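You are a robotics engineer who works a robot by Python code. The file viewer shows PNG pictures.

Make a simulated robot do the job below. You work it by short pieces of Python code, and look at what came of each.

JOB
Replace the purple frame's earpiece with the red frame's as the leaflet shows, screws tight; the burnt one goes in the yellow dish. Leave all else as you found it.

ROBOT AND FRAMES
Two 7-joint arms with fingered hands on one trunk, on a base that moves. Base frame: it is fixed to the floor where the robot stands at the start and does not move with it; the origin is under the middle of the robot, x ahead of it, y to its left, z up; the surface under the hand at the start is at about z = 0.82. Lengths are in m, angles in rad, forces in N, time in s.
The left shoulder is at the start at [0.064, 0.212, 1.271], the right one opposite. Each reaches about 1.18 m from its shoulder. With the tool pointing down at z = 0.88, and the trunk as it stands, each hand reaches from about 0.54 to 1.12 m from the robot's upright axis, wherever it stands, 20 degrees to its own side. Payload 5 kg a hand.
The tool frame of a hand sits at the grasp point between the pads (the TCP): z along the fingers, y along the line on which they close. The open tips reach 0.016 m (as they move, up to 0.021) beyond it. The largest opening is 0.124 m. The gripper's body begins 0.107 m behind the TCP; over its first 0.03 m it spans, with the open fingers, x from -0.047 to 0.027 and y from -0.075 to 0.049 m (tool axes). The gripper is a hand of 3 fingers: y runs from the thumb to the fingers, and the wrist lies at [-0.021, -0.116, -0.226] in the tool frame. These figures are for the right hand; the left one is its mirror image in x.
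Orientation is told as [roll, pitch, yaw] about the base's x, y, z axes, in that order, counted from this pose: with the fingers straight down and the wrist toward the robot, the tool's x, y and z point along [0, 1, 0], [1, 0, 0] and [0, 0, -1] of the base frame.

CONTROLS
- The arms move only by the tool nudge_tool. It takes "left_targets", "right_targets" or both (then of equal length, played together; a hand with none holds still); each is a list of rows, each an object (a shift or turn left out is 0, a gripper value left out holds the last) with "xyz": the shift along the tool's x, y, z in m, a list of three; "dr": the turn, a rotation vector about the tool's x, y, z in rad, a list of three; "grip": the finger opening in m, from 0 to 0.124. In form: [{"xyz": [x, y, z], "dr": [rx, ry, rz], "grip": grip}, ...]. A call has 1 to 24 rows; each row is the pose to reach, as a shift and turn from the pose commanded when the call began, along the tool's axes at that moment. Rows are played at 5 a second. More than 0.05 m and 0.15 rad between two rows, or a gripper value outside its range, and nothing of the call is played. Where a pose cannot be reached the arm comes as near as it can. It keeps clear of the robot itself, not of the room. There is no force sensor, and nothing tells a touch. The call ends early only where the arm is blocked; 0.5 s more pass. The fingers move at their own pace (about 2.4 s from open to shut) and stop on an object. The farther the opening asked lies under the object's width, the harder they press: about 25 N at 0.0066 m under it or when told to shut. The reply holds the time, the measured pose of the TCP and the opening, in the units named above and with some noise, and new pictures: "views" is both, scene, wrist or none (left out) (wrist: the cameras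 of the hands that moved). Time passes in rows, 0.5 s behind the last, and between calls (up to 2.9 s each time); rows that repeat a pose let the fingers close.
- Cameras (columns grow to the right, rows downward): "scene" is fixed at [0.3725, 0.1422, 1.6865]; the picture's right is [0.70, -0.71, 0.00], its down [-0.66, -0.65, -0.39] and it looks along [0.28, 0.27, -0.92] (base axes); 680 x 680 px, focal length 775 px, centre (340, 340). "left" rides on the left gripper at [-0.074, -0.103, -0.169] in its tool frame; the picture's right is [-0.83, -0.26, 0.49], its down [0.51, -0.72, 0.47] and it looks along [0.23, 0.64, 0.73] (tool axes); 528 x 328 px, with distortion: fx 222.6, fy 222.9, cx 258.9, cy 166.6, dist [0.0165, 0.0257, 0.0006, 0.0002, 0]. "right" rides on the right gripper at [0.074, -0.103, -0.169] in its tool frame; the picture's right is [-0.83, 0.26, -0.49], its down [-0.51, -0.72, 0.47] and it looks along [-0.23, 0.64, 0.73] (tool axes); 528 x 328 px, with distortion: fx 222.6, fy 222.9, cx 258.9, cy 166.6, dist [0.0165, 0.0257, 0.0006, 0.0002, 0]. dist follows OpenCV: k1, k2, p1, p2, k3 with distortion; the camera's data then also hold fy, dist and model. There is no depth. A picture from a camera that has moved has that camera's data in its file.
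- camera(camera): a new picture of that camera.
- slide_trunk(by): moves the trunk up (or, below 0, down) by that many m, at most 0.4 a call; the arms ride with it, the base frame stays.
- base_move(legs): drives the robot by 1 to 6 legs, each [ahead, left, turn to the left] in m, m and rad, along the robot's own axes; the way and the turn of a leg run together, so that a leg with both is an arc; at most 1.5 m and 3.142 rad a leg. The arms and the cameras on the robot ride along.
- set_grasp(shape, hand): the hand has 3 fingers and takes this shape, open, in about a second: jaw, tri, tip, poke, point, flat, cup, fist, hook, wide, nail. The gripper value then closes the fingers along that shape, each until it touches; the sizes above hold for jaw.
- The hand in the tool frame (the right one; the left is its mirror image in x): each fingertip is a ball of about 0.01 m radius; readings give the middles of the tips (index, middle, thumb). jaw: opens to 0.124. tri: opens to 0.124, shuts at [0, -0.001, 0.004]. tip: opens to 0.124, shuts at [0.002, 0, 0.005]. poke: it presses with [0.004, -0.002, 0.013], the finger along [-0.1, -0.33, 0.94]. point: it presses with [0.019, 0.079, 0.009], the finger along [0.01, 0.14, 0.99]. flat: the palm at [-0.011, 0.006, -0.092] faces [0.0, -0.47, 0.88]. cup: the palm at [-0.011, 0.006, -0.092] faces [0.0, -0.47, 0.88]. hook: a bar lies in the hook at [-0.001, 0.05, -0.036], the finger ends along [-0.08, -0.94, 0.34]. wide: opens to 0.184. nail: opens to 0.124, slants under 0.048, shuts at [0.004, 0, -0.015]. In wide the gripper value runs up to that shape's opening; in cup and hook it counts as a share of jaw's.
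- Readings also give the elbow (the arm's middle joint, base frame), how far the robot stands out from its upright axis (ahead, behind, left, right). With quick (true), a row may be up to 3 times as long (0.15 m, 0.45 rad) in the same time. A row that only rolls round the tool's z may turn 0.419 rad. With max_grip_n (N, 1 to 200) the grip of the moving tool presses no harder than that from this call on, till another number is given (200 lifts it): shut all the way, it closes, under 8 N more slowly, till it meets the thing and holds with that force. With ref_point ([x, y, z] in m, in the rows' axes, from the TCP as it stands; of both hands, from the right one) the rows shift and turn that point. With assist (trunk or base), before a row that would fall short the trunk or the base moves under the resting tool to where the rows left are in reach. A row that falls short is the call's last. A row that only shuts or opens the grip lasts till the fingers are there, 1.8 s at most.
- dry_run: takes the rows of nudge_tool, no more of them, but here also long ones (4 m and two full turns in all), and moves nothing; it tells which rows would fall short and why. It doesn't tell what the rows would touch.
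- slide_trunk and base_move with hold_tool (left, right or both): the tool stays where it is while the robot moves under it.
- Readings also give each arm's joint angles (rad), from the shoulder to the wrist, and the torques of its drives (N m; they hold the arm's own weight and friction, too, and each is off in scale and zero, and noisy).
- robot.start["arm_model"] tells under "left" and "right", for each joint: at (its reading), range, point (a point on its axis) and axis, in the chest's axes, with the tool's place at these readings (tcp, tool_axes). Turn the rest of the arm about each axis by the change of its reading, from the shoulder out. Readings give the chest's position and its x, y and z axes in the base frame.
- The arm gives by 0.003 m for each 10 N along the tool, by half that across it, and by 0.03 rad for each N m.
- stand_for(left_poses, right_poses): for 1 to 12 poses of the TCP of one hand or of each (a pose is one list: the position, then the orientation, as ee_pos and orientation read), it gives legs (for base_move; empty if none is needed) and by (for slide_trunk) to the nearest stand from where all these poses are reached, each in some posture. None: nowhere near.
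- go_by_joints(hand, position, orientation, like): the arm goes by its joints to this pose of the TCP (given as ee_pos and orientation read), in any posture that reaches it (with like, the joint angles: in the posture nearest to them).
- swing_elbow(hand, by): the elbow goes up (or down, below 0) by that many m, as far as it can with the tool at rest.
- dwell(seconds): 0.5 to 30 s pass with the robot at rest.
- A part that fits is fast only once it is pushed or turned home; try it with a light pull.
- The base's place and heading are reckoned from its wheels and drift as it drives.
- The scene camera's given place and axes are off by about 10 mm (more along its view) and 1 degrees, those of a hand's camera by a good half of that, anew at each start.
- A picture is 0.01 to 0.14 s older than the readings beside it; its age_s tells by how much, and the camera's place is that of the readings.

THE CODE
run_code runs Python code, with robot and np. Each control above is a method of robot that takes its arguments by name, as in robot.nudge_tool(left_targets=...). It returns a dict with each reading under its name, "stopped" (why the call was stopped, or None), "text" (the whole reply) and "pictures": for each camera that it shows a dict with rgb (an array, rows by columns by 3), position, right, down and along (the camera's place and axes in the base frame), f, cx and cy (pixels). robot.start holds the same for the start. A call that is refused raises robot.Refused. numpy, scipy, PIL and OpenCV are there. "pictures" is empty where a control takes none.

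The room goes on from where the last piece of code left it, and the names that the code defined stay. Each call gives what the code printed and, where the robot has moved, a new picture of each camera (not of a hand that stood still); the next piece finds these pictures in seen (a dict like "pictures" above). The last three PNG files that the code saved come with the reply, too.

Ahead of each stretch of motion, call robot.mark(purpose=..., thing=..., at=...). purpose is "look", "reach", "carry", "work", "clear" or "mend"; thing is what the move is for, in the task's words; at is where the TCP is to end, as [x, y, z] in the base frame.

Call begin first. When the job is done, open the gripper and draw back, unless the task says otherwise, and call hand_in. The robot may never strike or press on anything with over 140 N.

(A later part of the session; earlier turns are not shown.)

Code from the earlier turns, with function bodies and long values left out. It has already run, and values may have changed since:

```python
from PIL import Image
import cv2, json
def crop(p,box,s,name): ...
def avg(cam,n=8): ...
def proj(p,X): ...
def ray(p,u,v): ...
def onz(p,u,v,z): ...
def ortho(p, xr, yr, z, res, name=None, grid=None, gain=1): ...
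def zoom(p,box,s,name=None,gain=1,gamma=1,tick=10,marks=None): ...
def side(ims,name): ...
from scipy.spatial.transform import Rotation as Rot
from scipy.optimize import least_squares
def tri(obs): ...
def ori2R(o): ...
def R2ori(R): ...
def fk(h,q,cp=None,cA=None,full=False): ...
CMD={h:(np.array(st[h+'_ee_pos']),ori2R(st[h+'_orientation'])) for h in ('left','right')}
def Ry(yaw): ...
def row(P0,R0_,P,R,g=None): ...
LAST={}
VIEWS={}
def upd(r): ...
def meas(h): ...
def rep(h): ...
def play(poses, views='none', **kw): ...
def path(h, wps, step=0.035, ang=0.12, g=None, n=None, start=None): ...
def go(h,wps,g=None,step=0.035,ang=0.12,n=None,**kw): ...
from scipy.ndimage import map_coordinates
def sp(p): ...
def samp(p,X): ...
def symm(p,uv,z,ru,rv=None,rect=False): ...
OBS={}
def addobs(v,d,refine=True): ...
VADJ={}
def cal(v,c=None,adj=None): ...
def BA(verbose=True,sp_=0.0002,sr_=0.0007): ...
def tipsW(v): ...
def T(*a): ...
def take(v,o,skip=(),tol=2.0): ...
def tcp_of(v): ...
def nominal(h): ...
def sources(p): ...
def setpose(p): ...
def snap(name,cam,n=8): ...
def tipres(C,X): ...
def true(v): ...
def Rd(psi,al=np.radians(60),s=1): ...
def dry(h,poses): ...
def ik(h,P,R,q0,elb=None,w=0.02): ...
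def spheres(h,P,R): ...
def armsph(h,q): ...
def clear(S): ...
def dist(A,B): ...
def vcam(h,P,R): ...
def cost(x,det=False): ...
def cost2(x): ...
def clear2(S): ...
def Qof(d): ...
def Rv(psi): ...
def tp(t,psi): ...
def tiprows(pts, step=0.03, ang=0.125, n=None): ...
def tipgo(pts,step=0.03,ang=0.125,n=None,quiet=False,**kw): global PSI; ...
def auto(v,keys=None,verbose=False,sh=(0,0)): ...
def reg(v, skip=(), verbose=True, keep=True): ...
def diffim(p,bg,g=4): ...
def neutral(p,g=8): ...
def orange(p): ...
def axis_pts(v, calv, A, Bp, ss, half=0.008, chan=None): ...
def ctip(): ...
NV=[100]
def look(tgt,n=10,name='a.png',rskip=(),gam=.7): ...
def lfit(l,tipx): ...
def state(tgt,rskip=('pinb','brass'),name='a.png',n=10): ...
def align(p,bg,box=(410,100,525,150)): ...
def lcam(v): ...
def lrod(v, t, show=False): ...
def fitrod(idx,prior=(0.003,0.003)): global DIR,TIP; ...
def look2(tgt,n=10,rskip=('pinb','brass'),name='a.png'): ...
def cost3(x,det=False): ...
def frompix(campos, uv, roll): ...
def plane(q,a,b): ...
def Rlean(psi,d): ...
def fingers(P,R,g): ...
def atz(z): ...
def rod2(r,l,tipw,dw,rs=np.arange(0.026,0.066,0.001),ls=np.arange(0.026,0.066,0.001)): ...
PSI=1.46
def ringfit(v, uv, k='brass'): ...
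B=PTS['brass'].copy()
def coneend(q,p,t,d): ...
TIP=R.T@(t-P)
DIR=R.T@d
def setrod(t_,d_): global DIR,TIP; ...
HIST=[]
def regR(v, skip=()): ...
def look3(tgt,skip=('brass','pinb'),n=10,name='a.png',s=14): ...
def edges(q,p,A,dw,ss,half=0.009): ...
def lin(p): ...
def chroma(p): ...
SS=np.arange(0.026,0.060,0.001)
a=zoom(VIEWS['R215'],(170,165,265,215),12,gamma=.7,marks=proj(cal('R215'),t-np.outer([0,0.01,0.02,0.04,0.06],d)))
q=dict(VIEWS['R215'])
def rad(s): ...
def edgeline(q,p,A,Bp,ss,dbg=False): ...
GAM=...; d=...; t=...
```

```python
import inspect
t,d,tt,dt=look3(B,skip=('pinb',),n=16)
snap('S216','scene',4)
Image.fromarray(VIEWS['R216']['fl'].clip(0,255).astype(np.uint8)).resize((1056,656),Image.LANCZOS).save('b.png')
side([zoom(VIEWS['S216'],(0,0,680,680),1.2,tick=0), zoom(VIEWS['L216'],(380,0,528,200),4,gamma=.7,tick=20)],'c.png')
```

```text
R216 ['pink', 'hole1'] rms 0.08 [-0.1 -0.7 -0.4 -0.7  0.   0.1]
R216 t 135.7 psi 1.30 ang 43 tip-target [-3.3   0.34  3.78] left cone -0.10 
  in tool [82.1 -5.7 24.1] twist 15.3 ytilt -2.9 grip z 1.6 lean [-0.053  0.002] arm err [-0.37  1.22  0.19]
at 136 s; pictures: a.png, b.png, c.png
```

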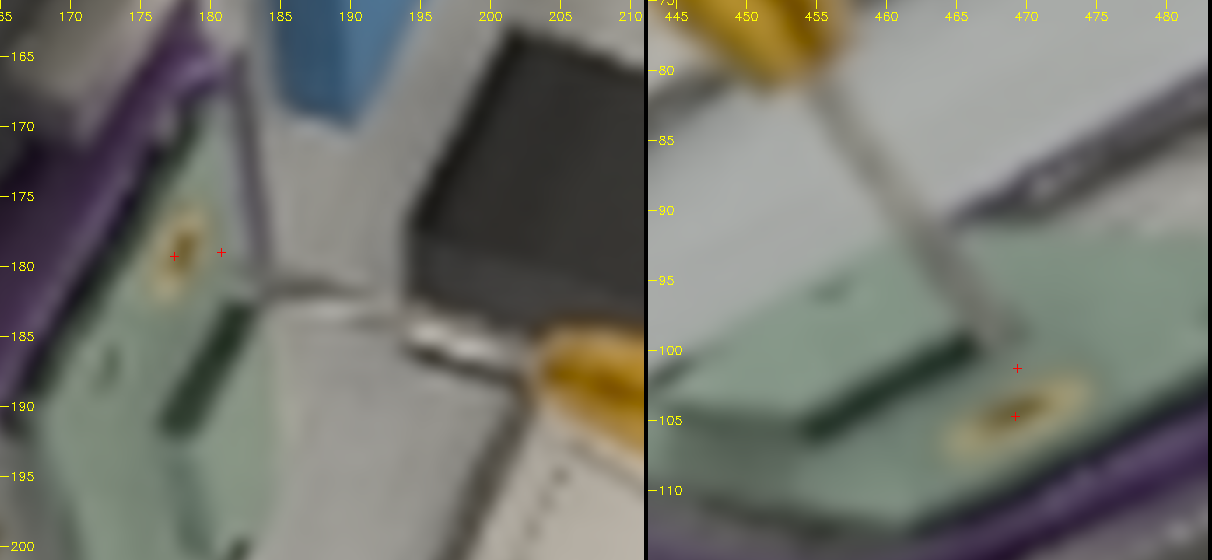

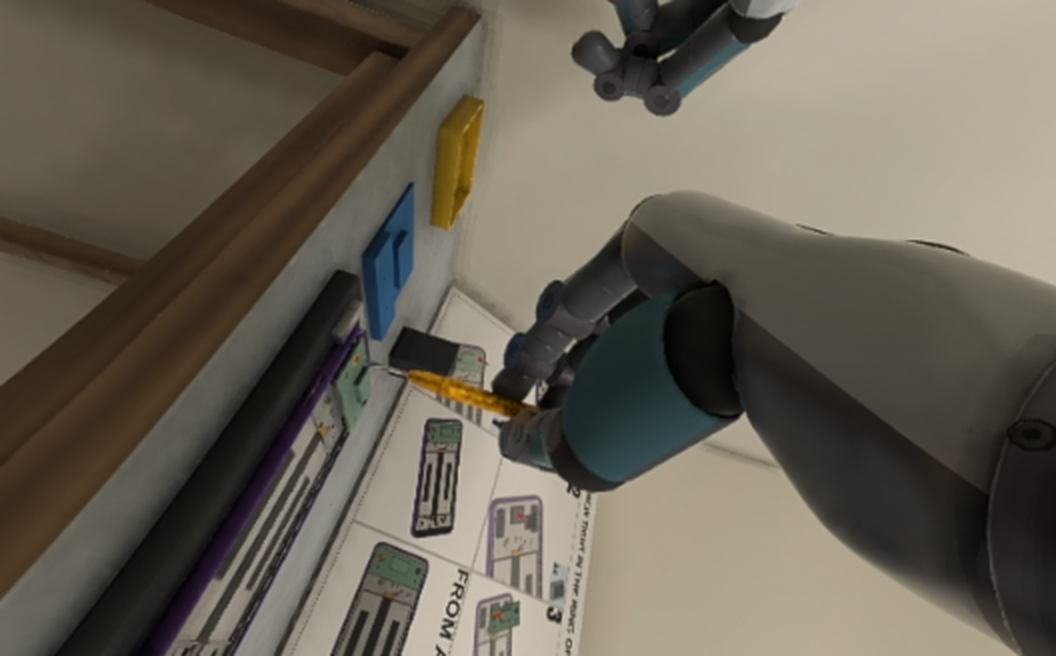

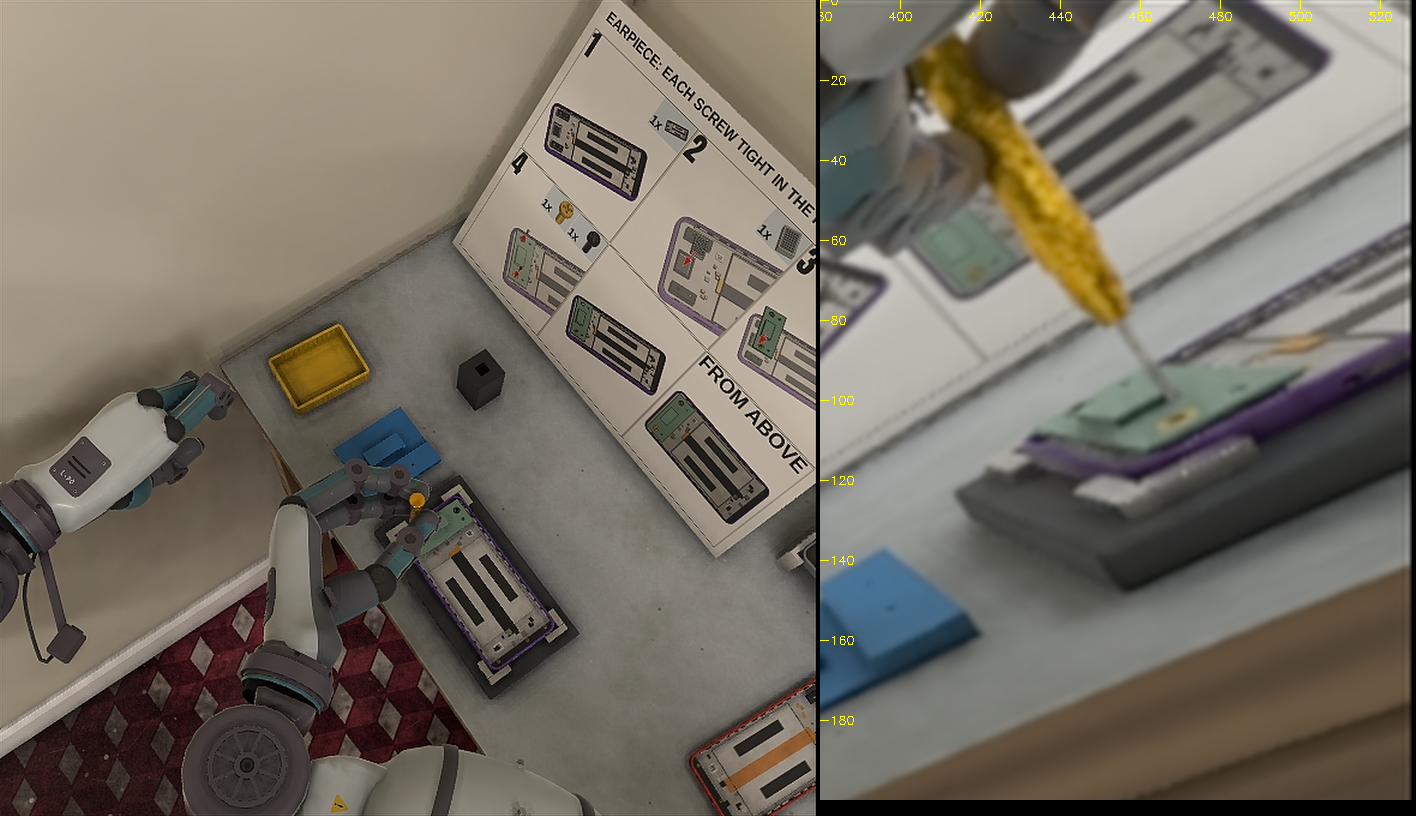

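```python
def overlay(v,q,t,d,box,s,gamma=.7,ss=np.arange(0,0.085,0.004)):
    n=np.cross(d,t-q['position']); n/=np.linalg.norm(n)
    X=[t-x*d for x in ss]+[t-x*d+sg*rad(np.array([x]))[0]*n for x in ss if x>0.024 for sg in(-1,1)]
    return zoom(VIEWS[v],box,s,gamma=gamma,marks=proj(q,np.array(X)),tick=5)
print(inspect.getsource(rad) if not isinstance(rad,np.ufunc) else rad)
im=overlay('R216',cal('R216'),t,d,(170,168,270,218),14); Image.fromarray(im).save('a.png')
im=overlay('L216',lcam('L216')[0],t,d,(405,20,485,115),11); Image.fromarray(im).save('b.png')
```

```text
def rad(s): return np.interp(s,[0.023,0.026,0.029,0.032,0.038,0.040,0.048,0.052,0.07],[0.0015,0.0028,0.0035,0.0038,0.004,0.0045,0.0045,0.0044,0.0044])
at 136 s; pictures: a.png, b.png
```

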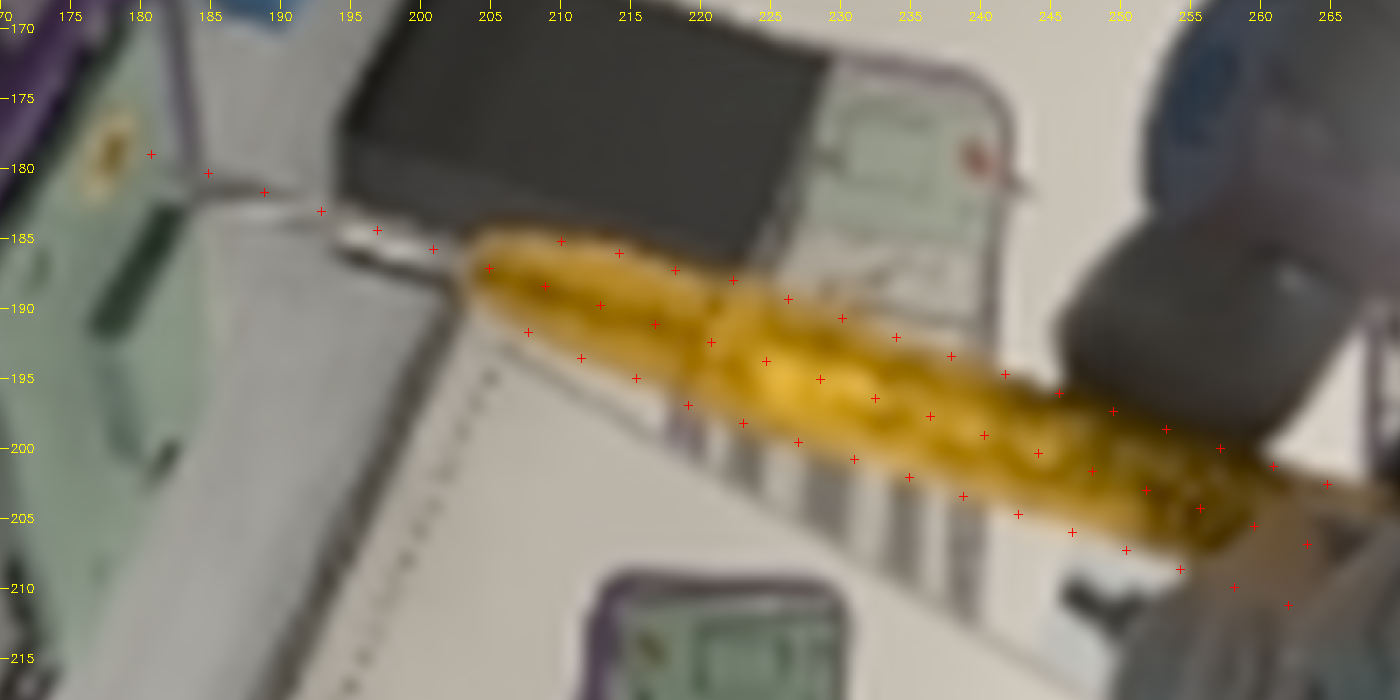

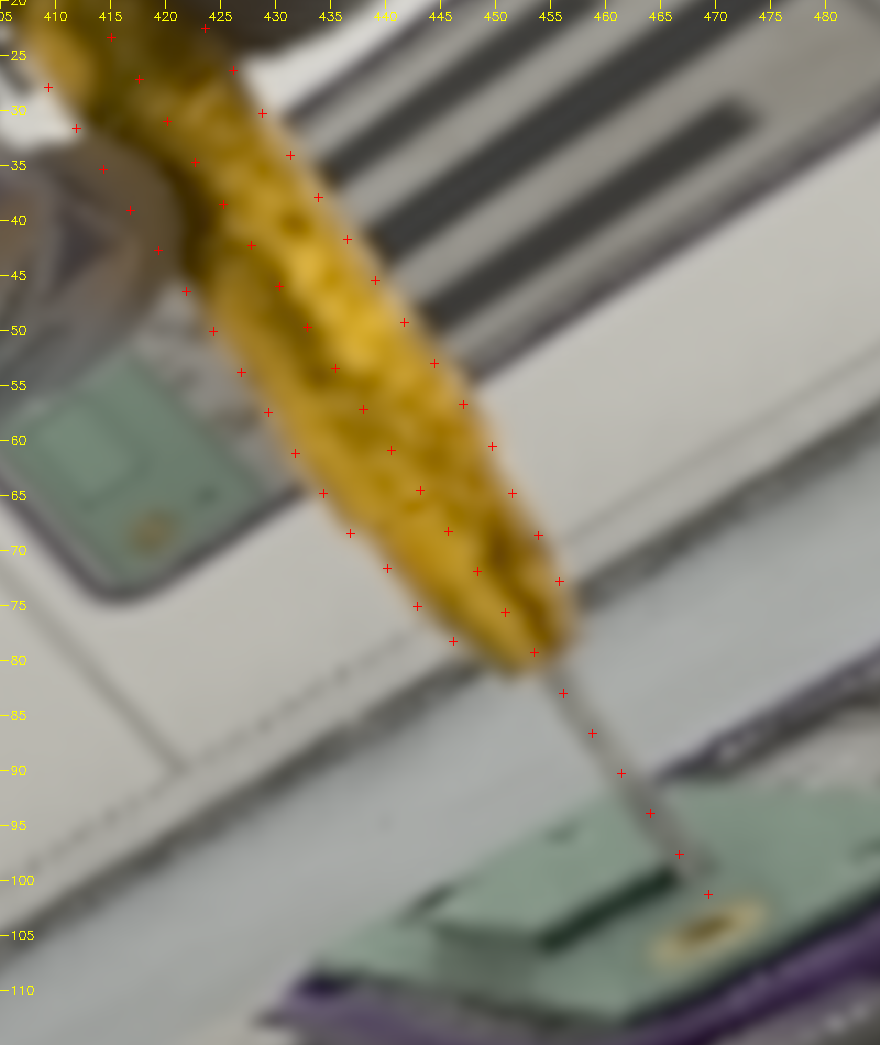

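```python
def shiftplane(q,pl,t,d,off,piv=0.058):
    # move the tip end of a plane by off pixels across the rod, pivot up the handle
    nn,c=pl; A=t-nn*(nn@t-c); Pv=t-piv*d; Pv=Pv-nn*(nn@Pv-c)
    a,b=proj(q,np.array([A,Pv])); e=(b-a)/np.linalg.norm(b-a); m=np.array([-e[1],e[0]])
    r1=ray(q,*(a+off*m)); r2=ray(q,*b); n2=np.cross(r1,r2); n2/=np.linalg.norm(n2); return n2,n2@q['position']
def rod3(r,l,tipw,dw,offr=0,offl=0):
    qr=cal(r); ql=lcam(l)[0]; ss=np.arange(0.026,0.066,0.001)
    for it in range(2):
        p1=shiftplane(qr,edgeline(qr,VIEWS[r],tipw,tipw-dw,ss),tipw,dw,offr); p2=shiftplane(ql,edgeline(ql,VIEWS[l],tipw,tipw-dw,ss),tipw,dw,offl)
        d=np.cross(p1[0],p2[0]); d/=np.linalg.norm(d); d*=np.sign(d@dw)
        tipw=np.linalg.solve(np.array([p1[0],p2[0],dw]),[p1[1],p2[1],dw@tipw]); dw=d
    ce=coneend(qr,VIEWS[r],tipw,dw); tipw=tipw-(ce-0.0233)*dw
    return tipw,dw
for off in (0,0.6,0.9):
    t2,d2=rod3('R216','L216',t,d,off,0); P,R=true('R216')
    print(off,np.round((t2-B)*1e3,2),np.round(d2,3),np.round(R.T@(t2-P)*1e3,1),np.round(R.T@d2,3),proj(cal('R216'),t2))
print(CMD['right'][0],P, Rot.from_matrix(R@CMD['right'][1].T).as_rotvec())
print([ (h[0],h[1],np.round(h[3]*1e3,1)) for h in HIST])
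```

```text
0 [-3.33  0.35  3.78] [-0.053  0.002 -0.999] [82.1 -5.7 24. ] [ 0.963 -0.05   0.264] [180.7817 178.961 ]
0.6 [-2.61 -0.02  3.64] [-0.041 -0.004 -0.999] [82.  -5.9 24.8] [ 0.959 -0.053  0.277] [180.5957 179.5311]
0.9 [-2.25 -0.21  3.62] [-0.034 -0.007 -0.999] [81.9 -6.  25.2] [ 0.957 -0.055  0.283] [180.5537 179.8322]
[0.5343 0.2935 0.931 ] [0.5337 0.295  0.9312] [-0.0029 -0.0023  0.0014]
[(135.7, 'R215', array([82.2, -5.5, 23.1])), (135.7, 'R216', array([82.1, -5.7, 24.1]))]
at 136 s; pictures: none, as the robot has not moved
```

```python
t,d=rod3('R216','L216',t,d,0.8,0); P,R=true('R216')
setrod(R.T@(t-P),R.T@d); print(TIP,DIR)
goal=ctip()+(B+[0,0,0.0025]-t)
robot.mark(purpose='reach',thing='brass screw',at=[float(x) for x in tp(goal,PSI)[0]])
r=tipgo([(goal,PSI)],n=2)
def look4(tgt,skip=('pinb',),n=12,name='a.png',s=14,offr=0,offl=0,new=True):
    if new:
        NV[0]+=1; snap('R%d'%(NV[0]+100),'right',n); snap('L%d'%(NV[0]+100),'left',n)
    r='R%d'%(NV[0]+100); l='L%d'%(NV[0]+100); reg(r,skip=skip)
    P,R=true(r); t,d=rod3(r,l,P+R@TIP,R@DIR,offr,offl); ql=lcam(l)[0]; cl=coneend(ql,VIEWS[l],t,d)
    dt=R.T@d; tt=R.T@(t-P); HIST.append((LAST['t'],r,l,tt,dt,t-tgt))
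    print(r,'t',LAST['t'],'psi %.2f'%(PSI),'tip-target',np.round((t-tgt)*1e3,2),'left cone %+.2f'%((cl-0.0234)*1e3),'\n  in tool',np.round(tt*1e3,1),'twist %.1f ytilt %.1f'%(np.degrees(np.arcsin(dt[2])),np.degrees(np.arcsin(dt[1]))),'grip z %.1f'%((tt-dt*tt[0]/dt[0])[2]*1e3),'lean',np.round(d[:2],3),'arm err',np.round((P+R@TIP-ctip())*1e3,2),'cmd-tgt',np.round((ctip()-tgt)*1e3,2))
    X=np.array([t,t-0.008*d,t-0.016*d,tgt]); ur=proj(cal(r),X); ul=proj(ql,X); a=ur[-1].round(); b=ul[-1].round()
    side([zoom(VIEWS[r],(a[0]-12,a[1]-18,a[0]+34,a[1]+22),s,gamma=.7,marks=ur,tick=5),zoom(VIEWS[l],(b[0]-26,b[1]-30,b[0]+14,b[1]+10),s,gamma=.7,marks=ul,tick=5)],name)
    return t,d,tt,dt
t,d,tt,dt=look4(B,offr=0.8)
```

```text
[ 0.0819 -0.006   0.0251] [ 0.9582 -0.0546  0.281 ]
right t 136.4 pos [0.5342 0.2948 0.9312] ori [-1.284, -0.054, 1.341] err mm [0.9 1.4 1.3] rot mrad [-0.  2.  0.] gap 0.0015 elbow [0.4589, -0.1891, 0.9989] 
   q [1.412, 0.026, -1.766, 1.99, -0.419, -1.569, 0.152] tau [29.98, -9.51, 16.04, 7.83, -1.93, 0.42, 0.38] stopped None
R217 ['pink'] rms 0.02 [ 0.1 -1.4 -0.1 -0.2 -0.  -0.1]
R217 t 136.4 psi 1.30 tip-target [ 0.44 -2.    3.02] left cone -0.40 
  in tool [82.2 -6.6 25.2] twist 16.4 ytilt -3.6 grip z 1.0 lean [-0.001 -0.01 ] arm err [ 0.14 -0.2   1.01] cmd-tgt [ 0.36 -1.22  2.31]
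at 136 s; pictures: scene, a.png
```

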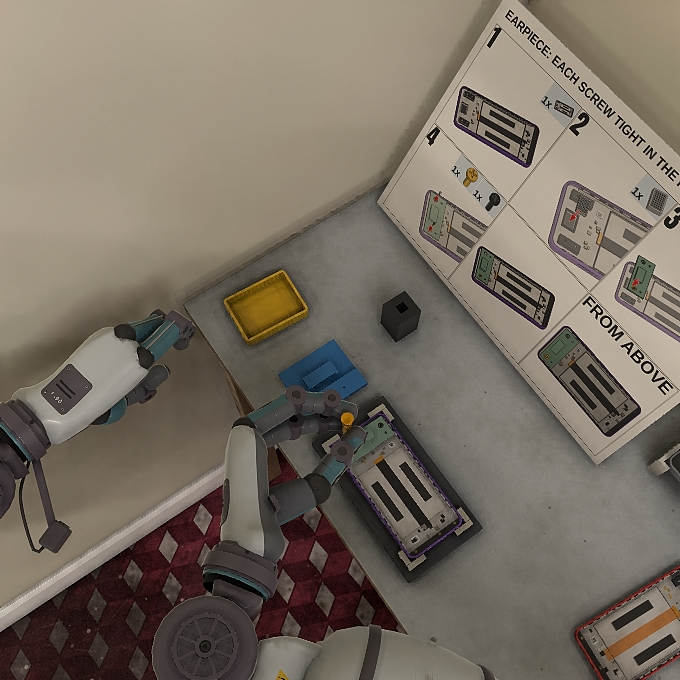

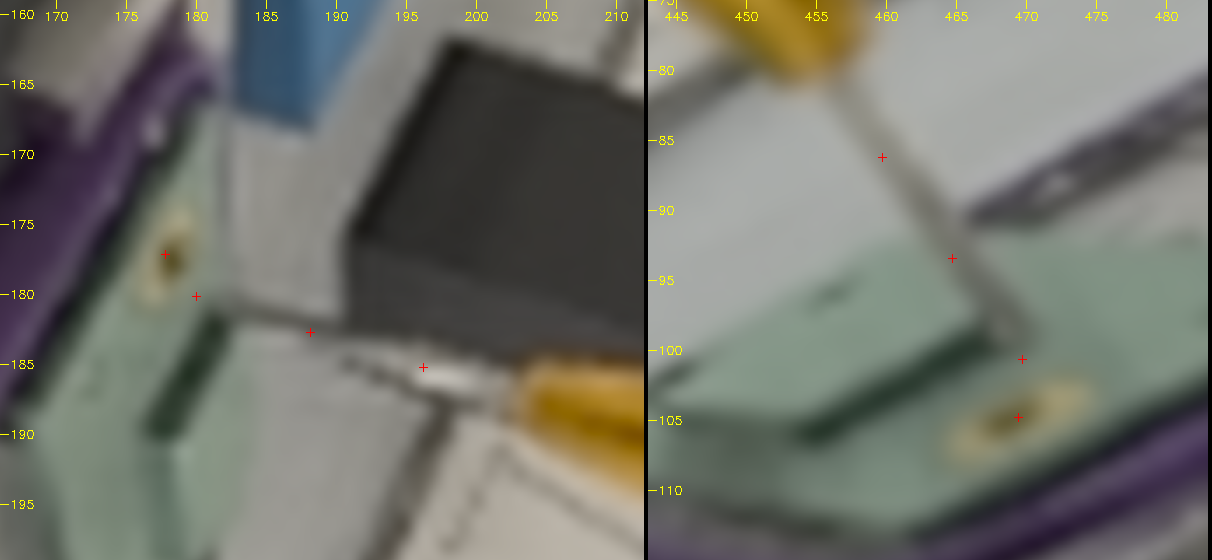

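```python
goal=ctip()+np.array([-0.4,1.7,-0.9])*1e-3
r=tipgo([(goal,PSI)],n=1)
t,d,tt,dt=look4(B,offr=0.8)
```

```text
right t 136.9 pos [0.5317 0.2961 0.9307] ori [-1.284, -0.054, 1.341] err mm [-1.2  1.   1.7] rot mrad [-0.  2.  0.] gap 0.0015 elbow [0.4606, -0.1876, 1.0009] 
   q [1.41, 0.021, -1.766, 1.986, -0.419, -1.571, 0.15] tau [30.46, -7.92, 16.97, 7.99, -1.83, 0.32, 0.21] stopped None
R218 ['strB'] rms 0.02 [-0.1  0.9 -1.3  0.3  0.1  0. ]
R218 t 136.9 psi 1.30 tip-target [-3.55  1.23  1.85] left cone +1.00 
  in tool [82.4 -7.9 23.3] twist 15.9 ytilt -4.1 grip z -0.3 lean [-0.012 -0.017] arm err [-1.26  2.18  0.43] cmd-tgt [-0.04  0.48  1.41]
at 137 s; pictures: scene, a.png
```

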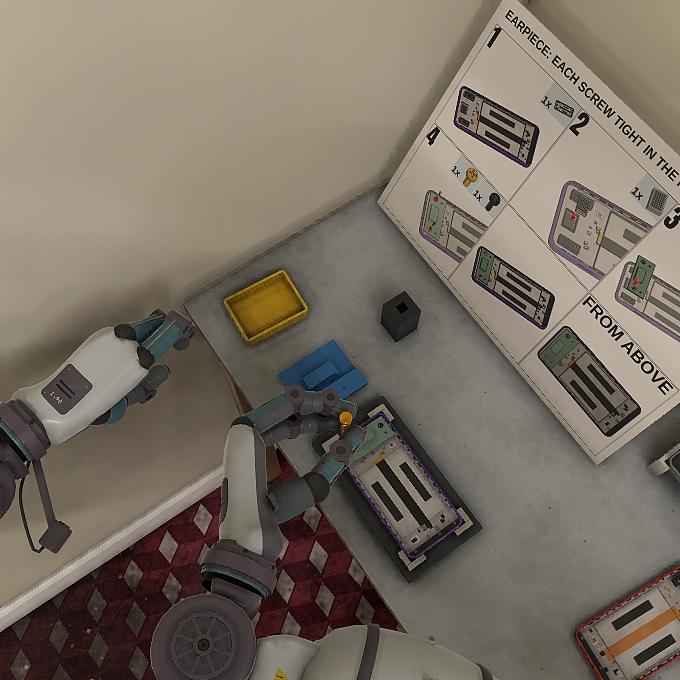

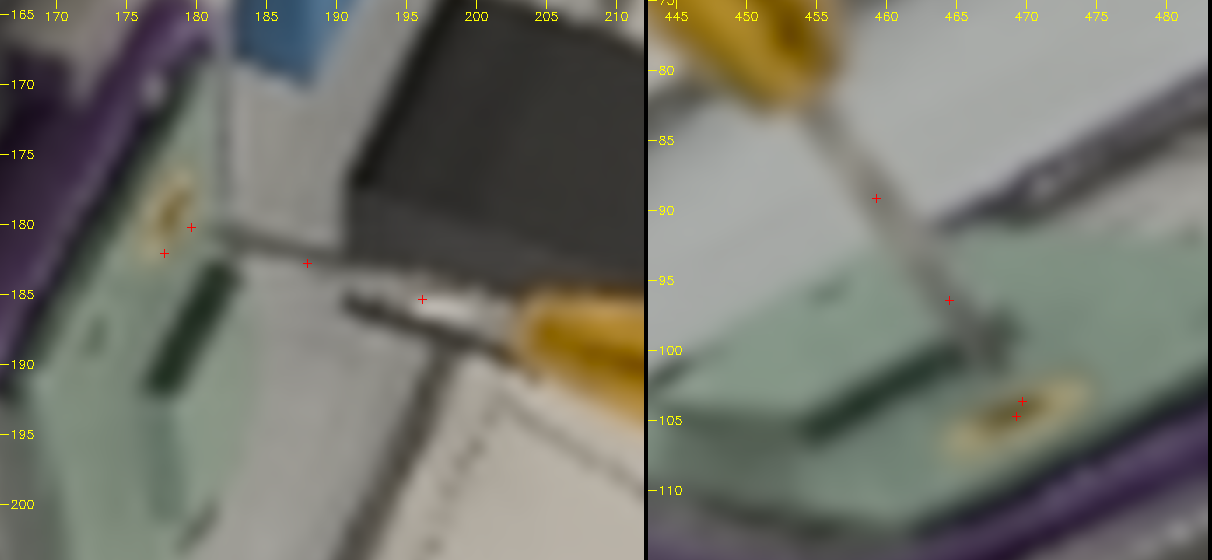

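```python
def ringc(v,uv0,kind='brass',rad_=5.5):
    f=VIEWS[v]['fl']; uv=np.array(uv0,float)
    for it in range(4):
        u0,v0=int(round(uv[0])),int(round(uv[1])); W=f[v0-9:v0+10,u0-9:u0+10]; vv,uu=np.mgrid[v0-9:v0+10,u0-9:u0+10]
        if kind=='brass': y=W[...,0]-W[...,2]; y=y/(W.mean(2)*0.5+60)*100; w=np.clip(y-8,0,18)*(W[...,1]>W[...,2])
        else: y=W.mean(2); w=np.clip(np.median(y[5:14,5:14])*0+np.percentile(y[4:15,4:15],70)*0.85-y,0,40)
        w=w*(np.hypot(uu-uv[0],vv-uv[1])<(rad_+2*(it==0))); uv=np.array([(w*uu).sum(),(w*vv).sum()])/w.sum()
    return uv
def reg1(v,X,px):
    VADJ[v]=np.zeros(6); p=VIEWS[v]
    for k in list(OBS):
        if k[0]==v: OBS.pop(k)
    s=least_squares(lambda a:np.r_[((proj(cal(p,None,a),np.atleast_2d(X))-px)/0.03).ravel(),a/np.array([5e-4]*3+[1e-3]*3)],VADJ[v],x_scale=1e-3); VADJ[v]=s.x
for v in ('R216','R217','R218'):
    VADJ[v]=np.zeros(6); u0=proj(cal(v),B); c=ringc(v,u0); print(v,u0,c)
for v in ('L216','L217','L218'):
    u0=proj(lcam(v)[0],B); print(v,u0,ringc(v,u0,rad_=7.5))
def look5(tgt,px=None,n=12,name='a.png',s=14,offr=0,offl=0,new=True,kind='brass'):
    if new:
        NV[0]+=1; snap('R%d'%(NV[0]+100),'right',n); snap('L%d'%(NV[0]+100),'left',n)
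    r='R%d'%(NV[0]+100); l='L%d'%(NV[0]+100); VADJ[r]=np.zeros(6)
    if px is None: px=ringc(r,proj(cal(r),tgt),kind)
    reg1(r,tgt+[0,0,0.0002],px)
    P,R=true(r); t,d=rod3(r,l,P+R@TIP,R@DIR,offr,offl); ql=lcam(l)[0]; cl=coneend(ql,VIEWS[l],t,d)
    dt=R.T@d; tt=R.T@(t-P); HIST.append((LAST['t'],r,l,tt,dt,t-tgt))
    print(r,'t',LAST['t'],'psi %.2f'%(PSI),'px',np.round(px,1),'tip-target',np.round((t-tgt)*1e3,2),'left cone %+.2f'%((cl-0.0234)*1e3),'\n  in tool',np.round(tt*1e3,1),'twist %.1f ytilt %.1f'%(np.degrees(np.arcsin(dt[2])),np.degrees(np.arcsin(dt[1]))),'grip z %.1f'%((tt-dt*tt[0]/dt[0])[2]*1e3),'lean',np.round(d[:2],3),'arm err',np.round((P+R@TIP-ctip())*1e3,2),'cmd-tgt',np.round((ctip()-tgt)*1e3,2))
    X=np.array([t,t-0.008*d,t-0.016*d,tgt]); ur=proj(cal(r),X); ul=proj(ql,X); a=ur[-1].round(); b=ul[-1].round()
    side([zoom(VIEWS[r],(a[0]-12,a[1]-18,a[0]+34,a[1]+22),s,gamma=.7,marks=ur,tick=5),zoom(VIEWS[l],(b[0]-26,b[1]-30,b[0]+14,b[1]+10),s,gamma=.7,marks=ul,tick=5)],name)
    return t,d,tt,dt
t,d,tt,dt=look5(B,offr=0.8,new=False)
```

```text
R216 [176.6893 179.8204] [177.7424 178.9894]
R217 [177.0323 178.4136] [178.0089 177.2581]
R218 [176.7657 180.7238] [177.9275 179.3452]
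L216 [469.2092 104.7047] [469.4421 104.7546]
L217 [469.4093 104.8077] [469.5286 104.9359]
L218 [469.2952 104.681 ] [469.3238 104.8247]
R218 t 136.9 psi 1.30 px [177.9 179.3] tip-target [-0.15 -0.29  2.43] left cone -0.40 
  in tool [82.1 -6.3 26. ] twist 16.1 ytilt -3.9 grip z 2.1 lean [-0.007 -0.015] arm err [-0.81 -0.29  1.42] cmd-tgt [-0.04  0.48  1.41]
at 137 s; pictures: a.png
```

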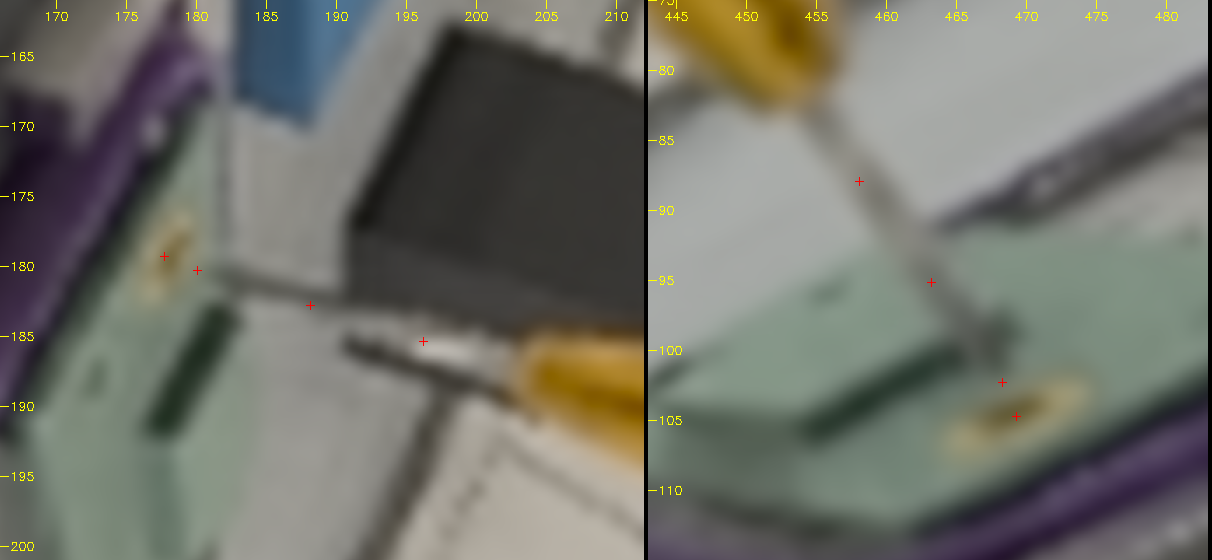

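```python
goal=ctip()+np.array([0.1,0.2,-4.5])*1e-3
robot.mark(purpose='work',thing='brass screw',at=[float(x) for x in tp(goal,PSI)[0]])
r=tipgo([(goal,PSI)],n=3)
t,d,tt,dt=look5(B,offr=0.8)
```

```text
right t 137.6 pos [0.5321 0.2965 0.9269] ori [-1.284, -0.054, 1.341] err mm [-0.9  1.2  2.4] rot mrad [-0.  2.  0.] gap 0.0017 elbow [0.4564, -0.1866, 0.9946] 
   q [1.407, 0.021, -1.768, 1.981, -0.424, -1.566, 0.154] tau [27.44, -8.37, 13.59, 6.82, -0.87, 0.39, 0.37] stopped None
R219 t 137.6 psi 1.30 px [180.3 181.2] tip-target [-0.49  0.11  0.59] left cone -0.40 
  in tool [81.2 -6.9 25.6] twist 16.4 ytilt -4.2 grip z 1.7 lean [-0.003 -0.021] arm err [-1.01  0.49  3.18] cmd-tgt [ 0.06  0.68 -3.09]
at 138 s; pictures: scene, right, a.png
```

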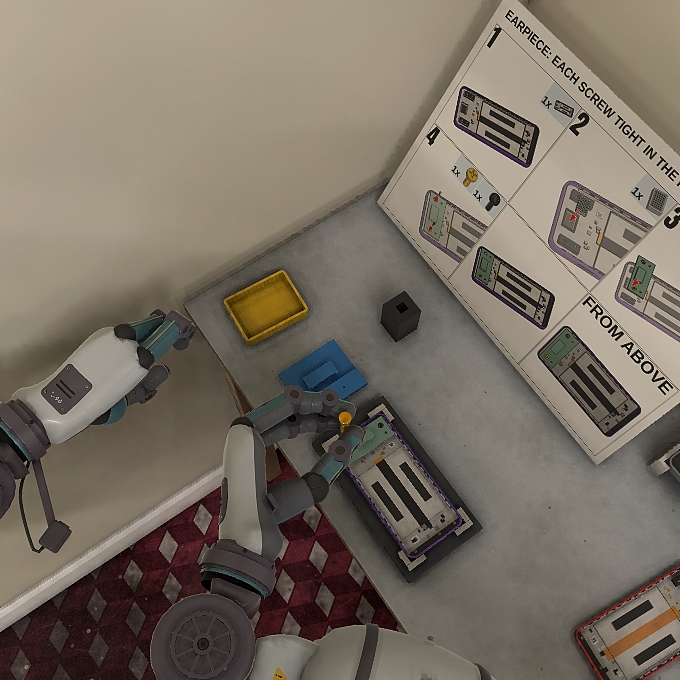

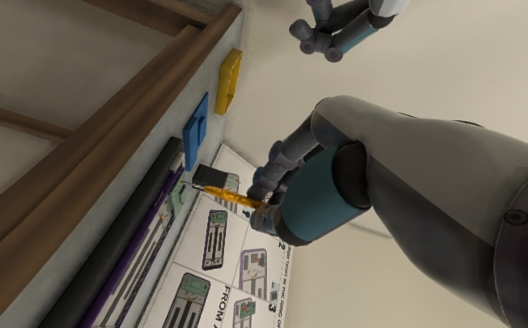

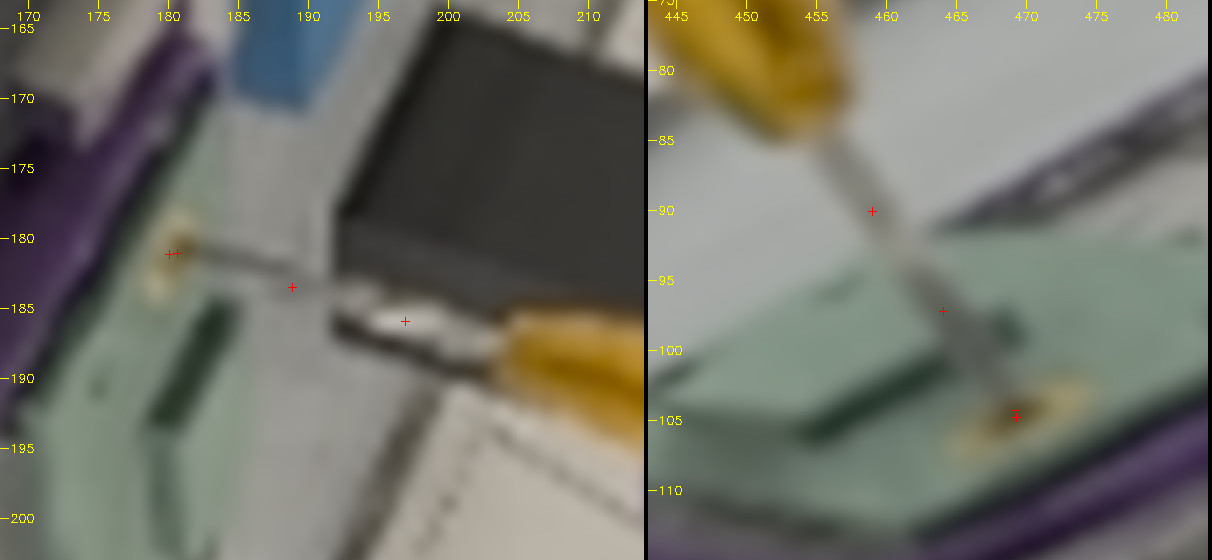

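```python
tw,yt=np.radians(16.3),np.radians(-3.8)
setrod([0.0819,-0.0066,0.0256],[np.sqrt(1-np.sin(tw)**2-np.sin(yt)**2),np.sin(yt),np.sin(tw)])
print((ctip()-B)*1e3)
goal=B+np.array([0.3,0.0,-3.3])*1e-3
robot.mark(purpose='work',thing='brass screw',at=[float(x) for x in tp(goal,2.25)[0]])
r=tipgo([(goal,2.25)],ang=0.11)
t,d,tt,dt=look5(B,offr=0.0)
```

```text
[ 0.4087 -0.0448 -3.2353]
right t 140.3 pos [0.5311 0.2927 0.9281] ori [-1.289, -0.069, 2.303] err mm [-1.1 -0.1  3.7] rot mrad [ 4. -1.  3.] gap 0.0016 elbow [0.4879, -0.3644, 1.1046] 
   q [1.644, 0.401, -1.836, 2.028, -0.503, -0.305, 0.309] tau [32.28, 0.11, 14.24, 4.66, 0.18, 0.14, 0.47] stopped None
R220 t 140.3 psi 2.25 px [179.6 182.2] tip-target [-0.05 -0.66  0.39] left cone -0.30 
  in tool [81.4 -8.5 25.9] twist 16.4 ytilt -4.9 grip z 1.8 lean [ 0.018 -0.007] arm err [-1.93  0.47  3.39] cmd-tgt [ 0.3  0.  -3.3]
at 140 s; pictures: scene, right, a.png
```

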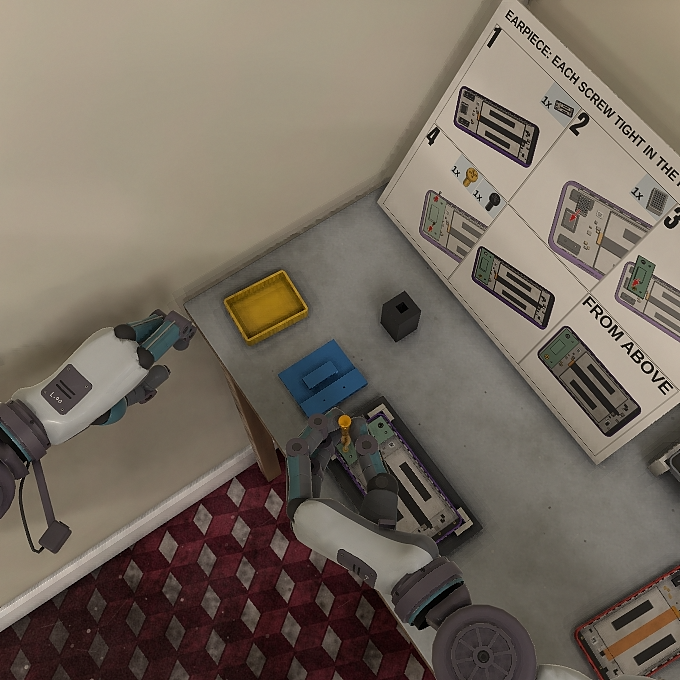

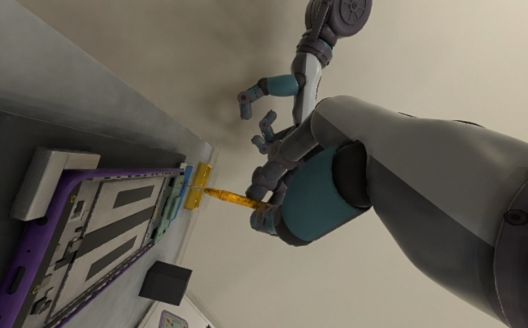

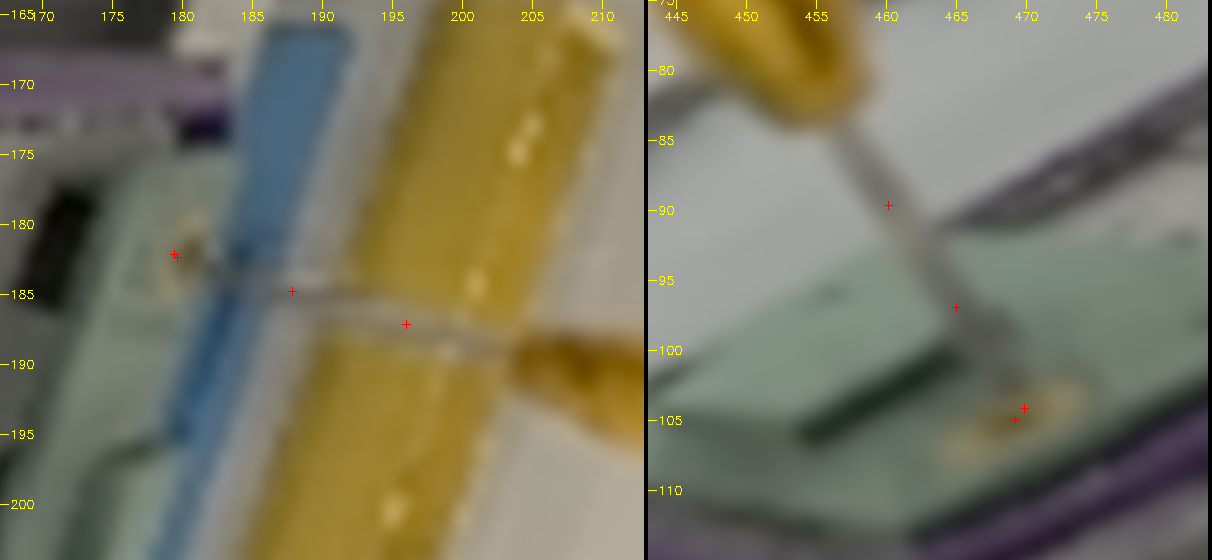

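```python
goal=B+np.array([1.2,0.0,-3.3])*1e-3
robot.mark(purpose='work',thing='brass screw',at=[float(x) for x in tp(goal,3.2)[0]])
r=tipgo([(goal,3.2)],ang=0.11)
t,d,tt,dt=look5(B,offr=0.0)
side([zoom(VIEWS[v],(455,88,480,112),14,gamma=.7,tick=5) for v in ('L218','L219','L220','L221')],'b.png')
```

```text
right t 143.0 pos [0.5342 0.2925 0.9264] ori [-1.285, -0.064, -3.028] err mm [0.1 1.  2. ] rot mrad [-0. -2.  6.] gap 0.0015 elbow [0.4962, -0.3011, 1.0889] 
   q [1.606, 0.258, -1.6, 1.447, -0.489, 1.114, 0.127] tau [38.91, -0.67, 15.05, 2.82, 0.93, 0.17, 0.5] stopped None
R221 t 143.0 psi 3.20 px [183.2 179.8] tip-target [ 3.37 -2.05 -1.55] left cone +1.30 
  in tool [82.  -8.1 22.8] twist 13.2 ytilt -5.8 grip z 3.5 lean [ 0.044 -0.048] arm err [0.29 0.43 1.14] cmd-tgt [ 1.2  0.  -3.3]
at 143 s; pictures: scene, right, a.png, b.png
```

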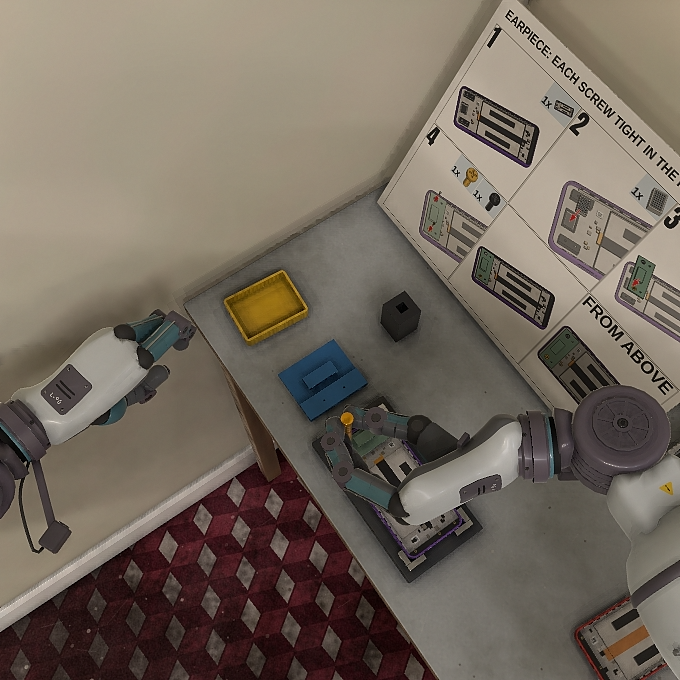

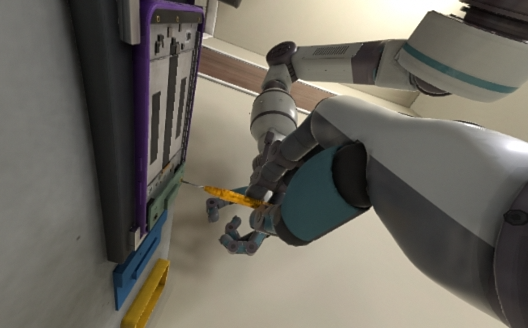

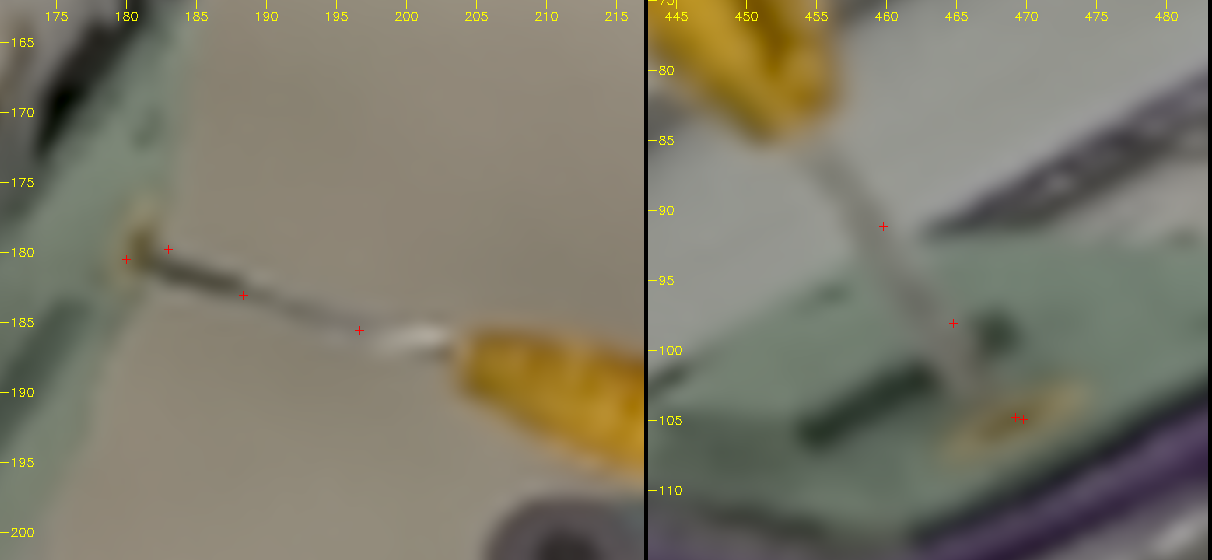

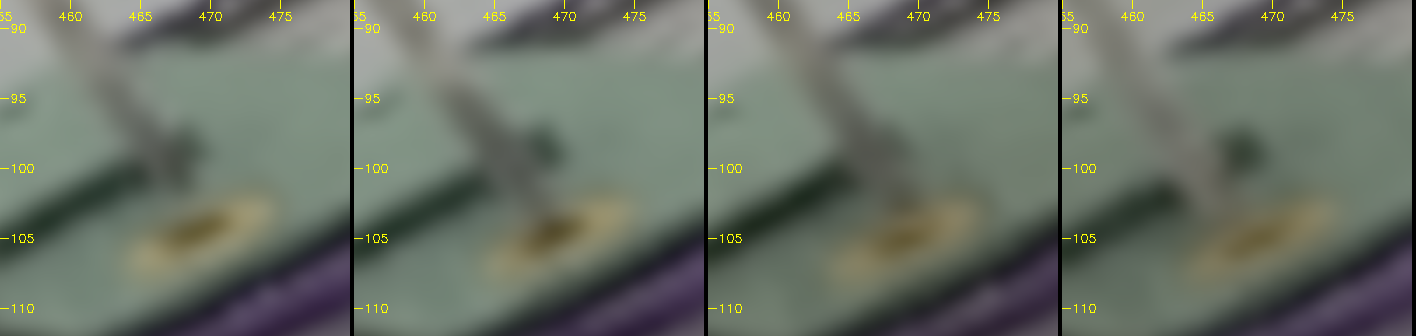

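```python
t,d,tt,dt=look5(B,px=np.array([180.8,179.9]),new=False)
# closest views of the brass head so far
L_=[]
for v,p in VIEWS.items():
    if p.get('cam')in('left','right'):
        try:
            q=cal(v); dd=B-q['position']; uv=proj(q,B)
            if dd@q['along']>0 and 0<uv[0]<528 and 0<uv[1]<328: L_.append((round(np.linalg.norm(dd),3),v,round(np.degrees(np.arcsin(-dd[2]/np.linalg.norm(dd)))),uv.round()))
        except Exception as e: pass
L_.sort(key=lambda x:x[0]); print(L_[:25])
ims=[]
for dd,v,el,uv in L_[:12]:
    uv=proj(cal(v),B); ims.append(zoom(VIEWS[v],(uv[0]-8,uv[1]-8,uv[0]+8,uv[1]+8),14,gamma=.7,tick=0)[:220,:220]); cv2.putText(ims[-1],v,(3,12),0,.45,(255,255,0),1)
Image.fromarray(np.vstack([np.hstack(ims[:6]),np.hstack(ims[6:12])])).save('b.png')
```

```text
R221 t 143.0 psi 3.20 px [180.8 179.9] tip-target [ 2.39 -1.93  0.36] left cone -0.30 
  in tool [82.  -8.1 23. ] twist 12.2 ytilt -6.4 grip z 5.2 lean [ 0.056 -0.063] arm err [-0.59  0.36  3.13] cmd-tgt [ 1.2  0.  -3.3]
[(np.float64(0.128), 'R124', 28, array([117., 144.])), (np.float64(0.131), 'R11', 44, array([ 60., 230.])), (np.float64(0.227), 'R217', 15, array([177., 178.])), (np.float64(0.227), 'R219', 14, array([180., 181.])), (np.float64(0.227), 'R220', 13, array([179., 182.])), (np.float64(0.227), 'R221', 13, array([181., 180.])), (np.float64(0.228), 'R218', 14, array([178., 179.])), (np.float64(0.23), 'R215', 17, array([177., 179.])), (np.float64(0.23), 'R216', 17, array([177., 180.])), (np.float64(0.243), 'R3', 79, array([ 27., 296.])), (np.float64(0.243), 'tmp', 79, array([ 25., 295.])), (np.float64(0.243), 'R4', 79, array([ 28., 296.])), (np.float64(0.243), 'R5', 79, array([ 28., 296.])), (np.float64(0.25), 'R7', 79, array([ 21., 304.])), (np.float64(0.25), 'R8', 79, array([ 20.,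 304.])), (np.float64(0.25), 'R10', 79, array([ 21., 304.])), (np.float64(0.251), 'R9', 80, array([ 36., 304.])), (np.float64(0.259), 'R6', 77, array([ 12., 293.])), (np.float64(0.272), 'R117', 76, array([ 74., 260.])), (np.float64(0.273), 'R116', 76, array([ 75., 260.])), (np.float64(0.285), 'L101', 17, array([470., 105.])), (np.float64(0.286), 'L10', 17, array([469., 105.])), (np.float64(0.286), 'L102', 17, array([469., 105.])), (np.float64(0.286), 'L103', 17, array([469., 105.])), (np.float64(0.286), 'L104', 17, array([469., 105.]))]
at 143 s; pictures: a.png, b.png
```

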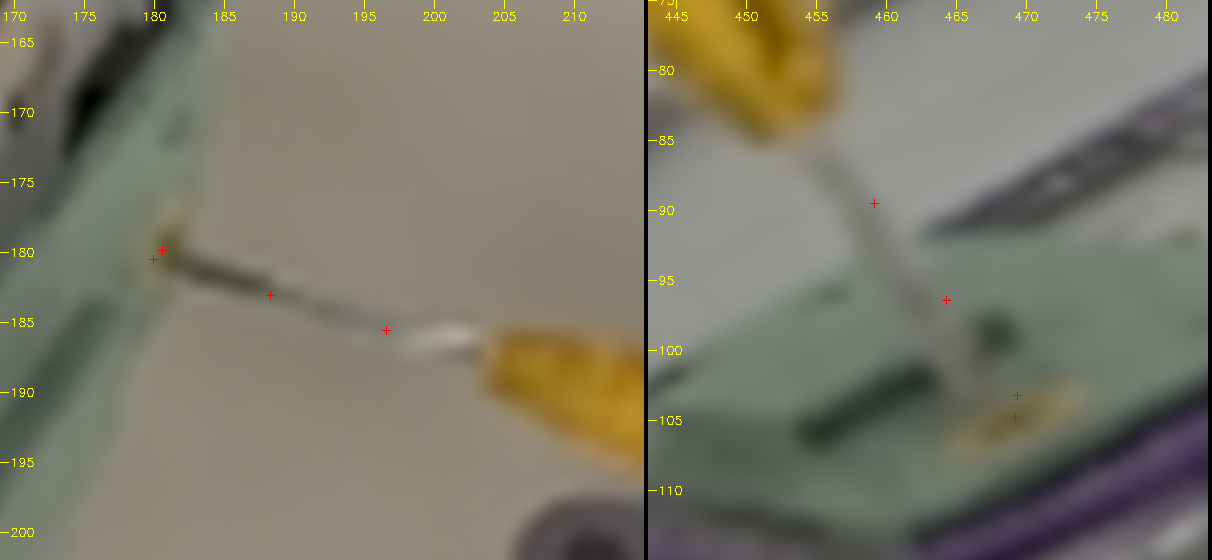

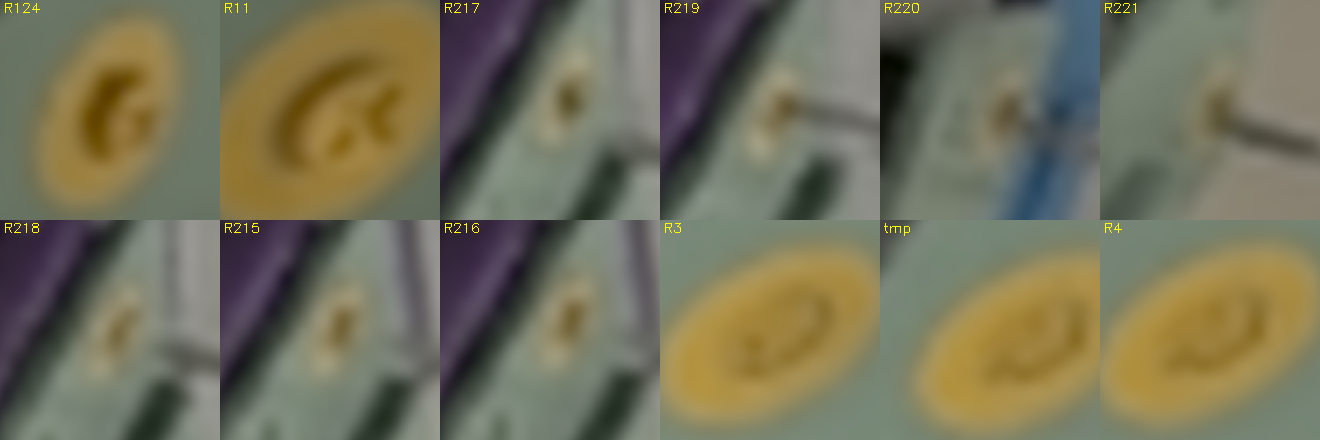

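```python
ims=[]
for l in ('L218','L219','L220','L221'):
    ims.append(zoom(VIEWS[l],(410,15,485,115),4.6,gamma=.7,tick=10))
side(ims,'a.png')
ims=[zoom(VIEWS[r],(170,165,275,220),6.5,gamma=.7,tick=10) for r in ('R218','R219','R220','R221')]
Image.fromarray(np.vstack([np.hstack(ims[:2]),np.hstack(ims[2:])])).save('b.png')
```

```text
at 143 s; pictures: a.png, b.png
```

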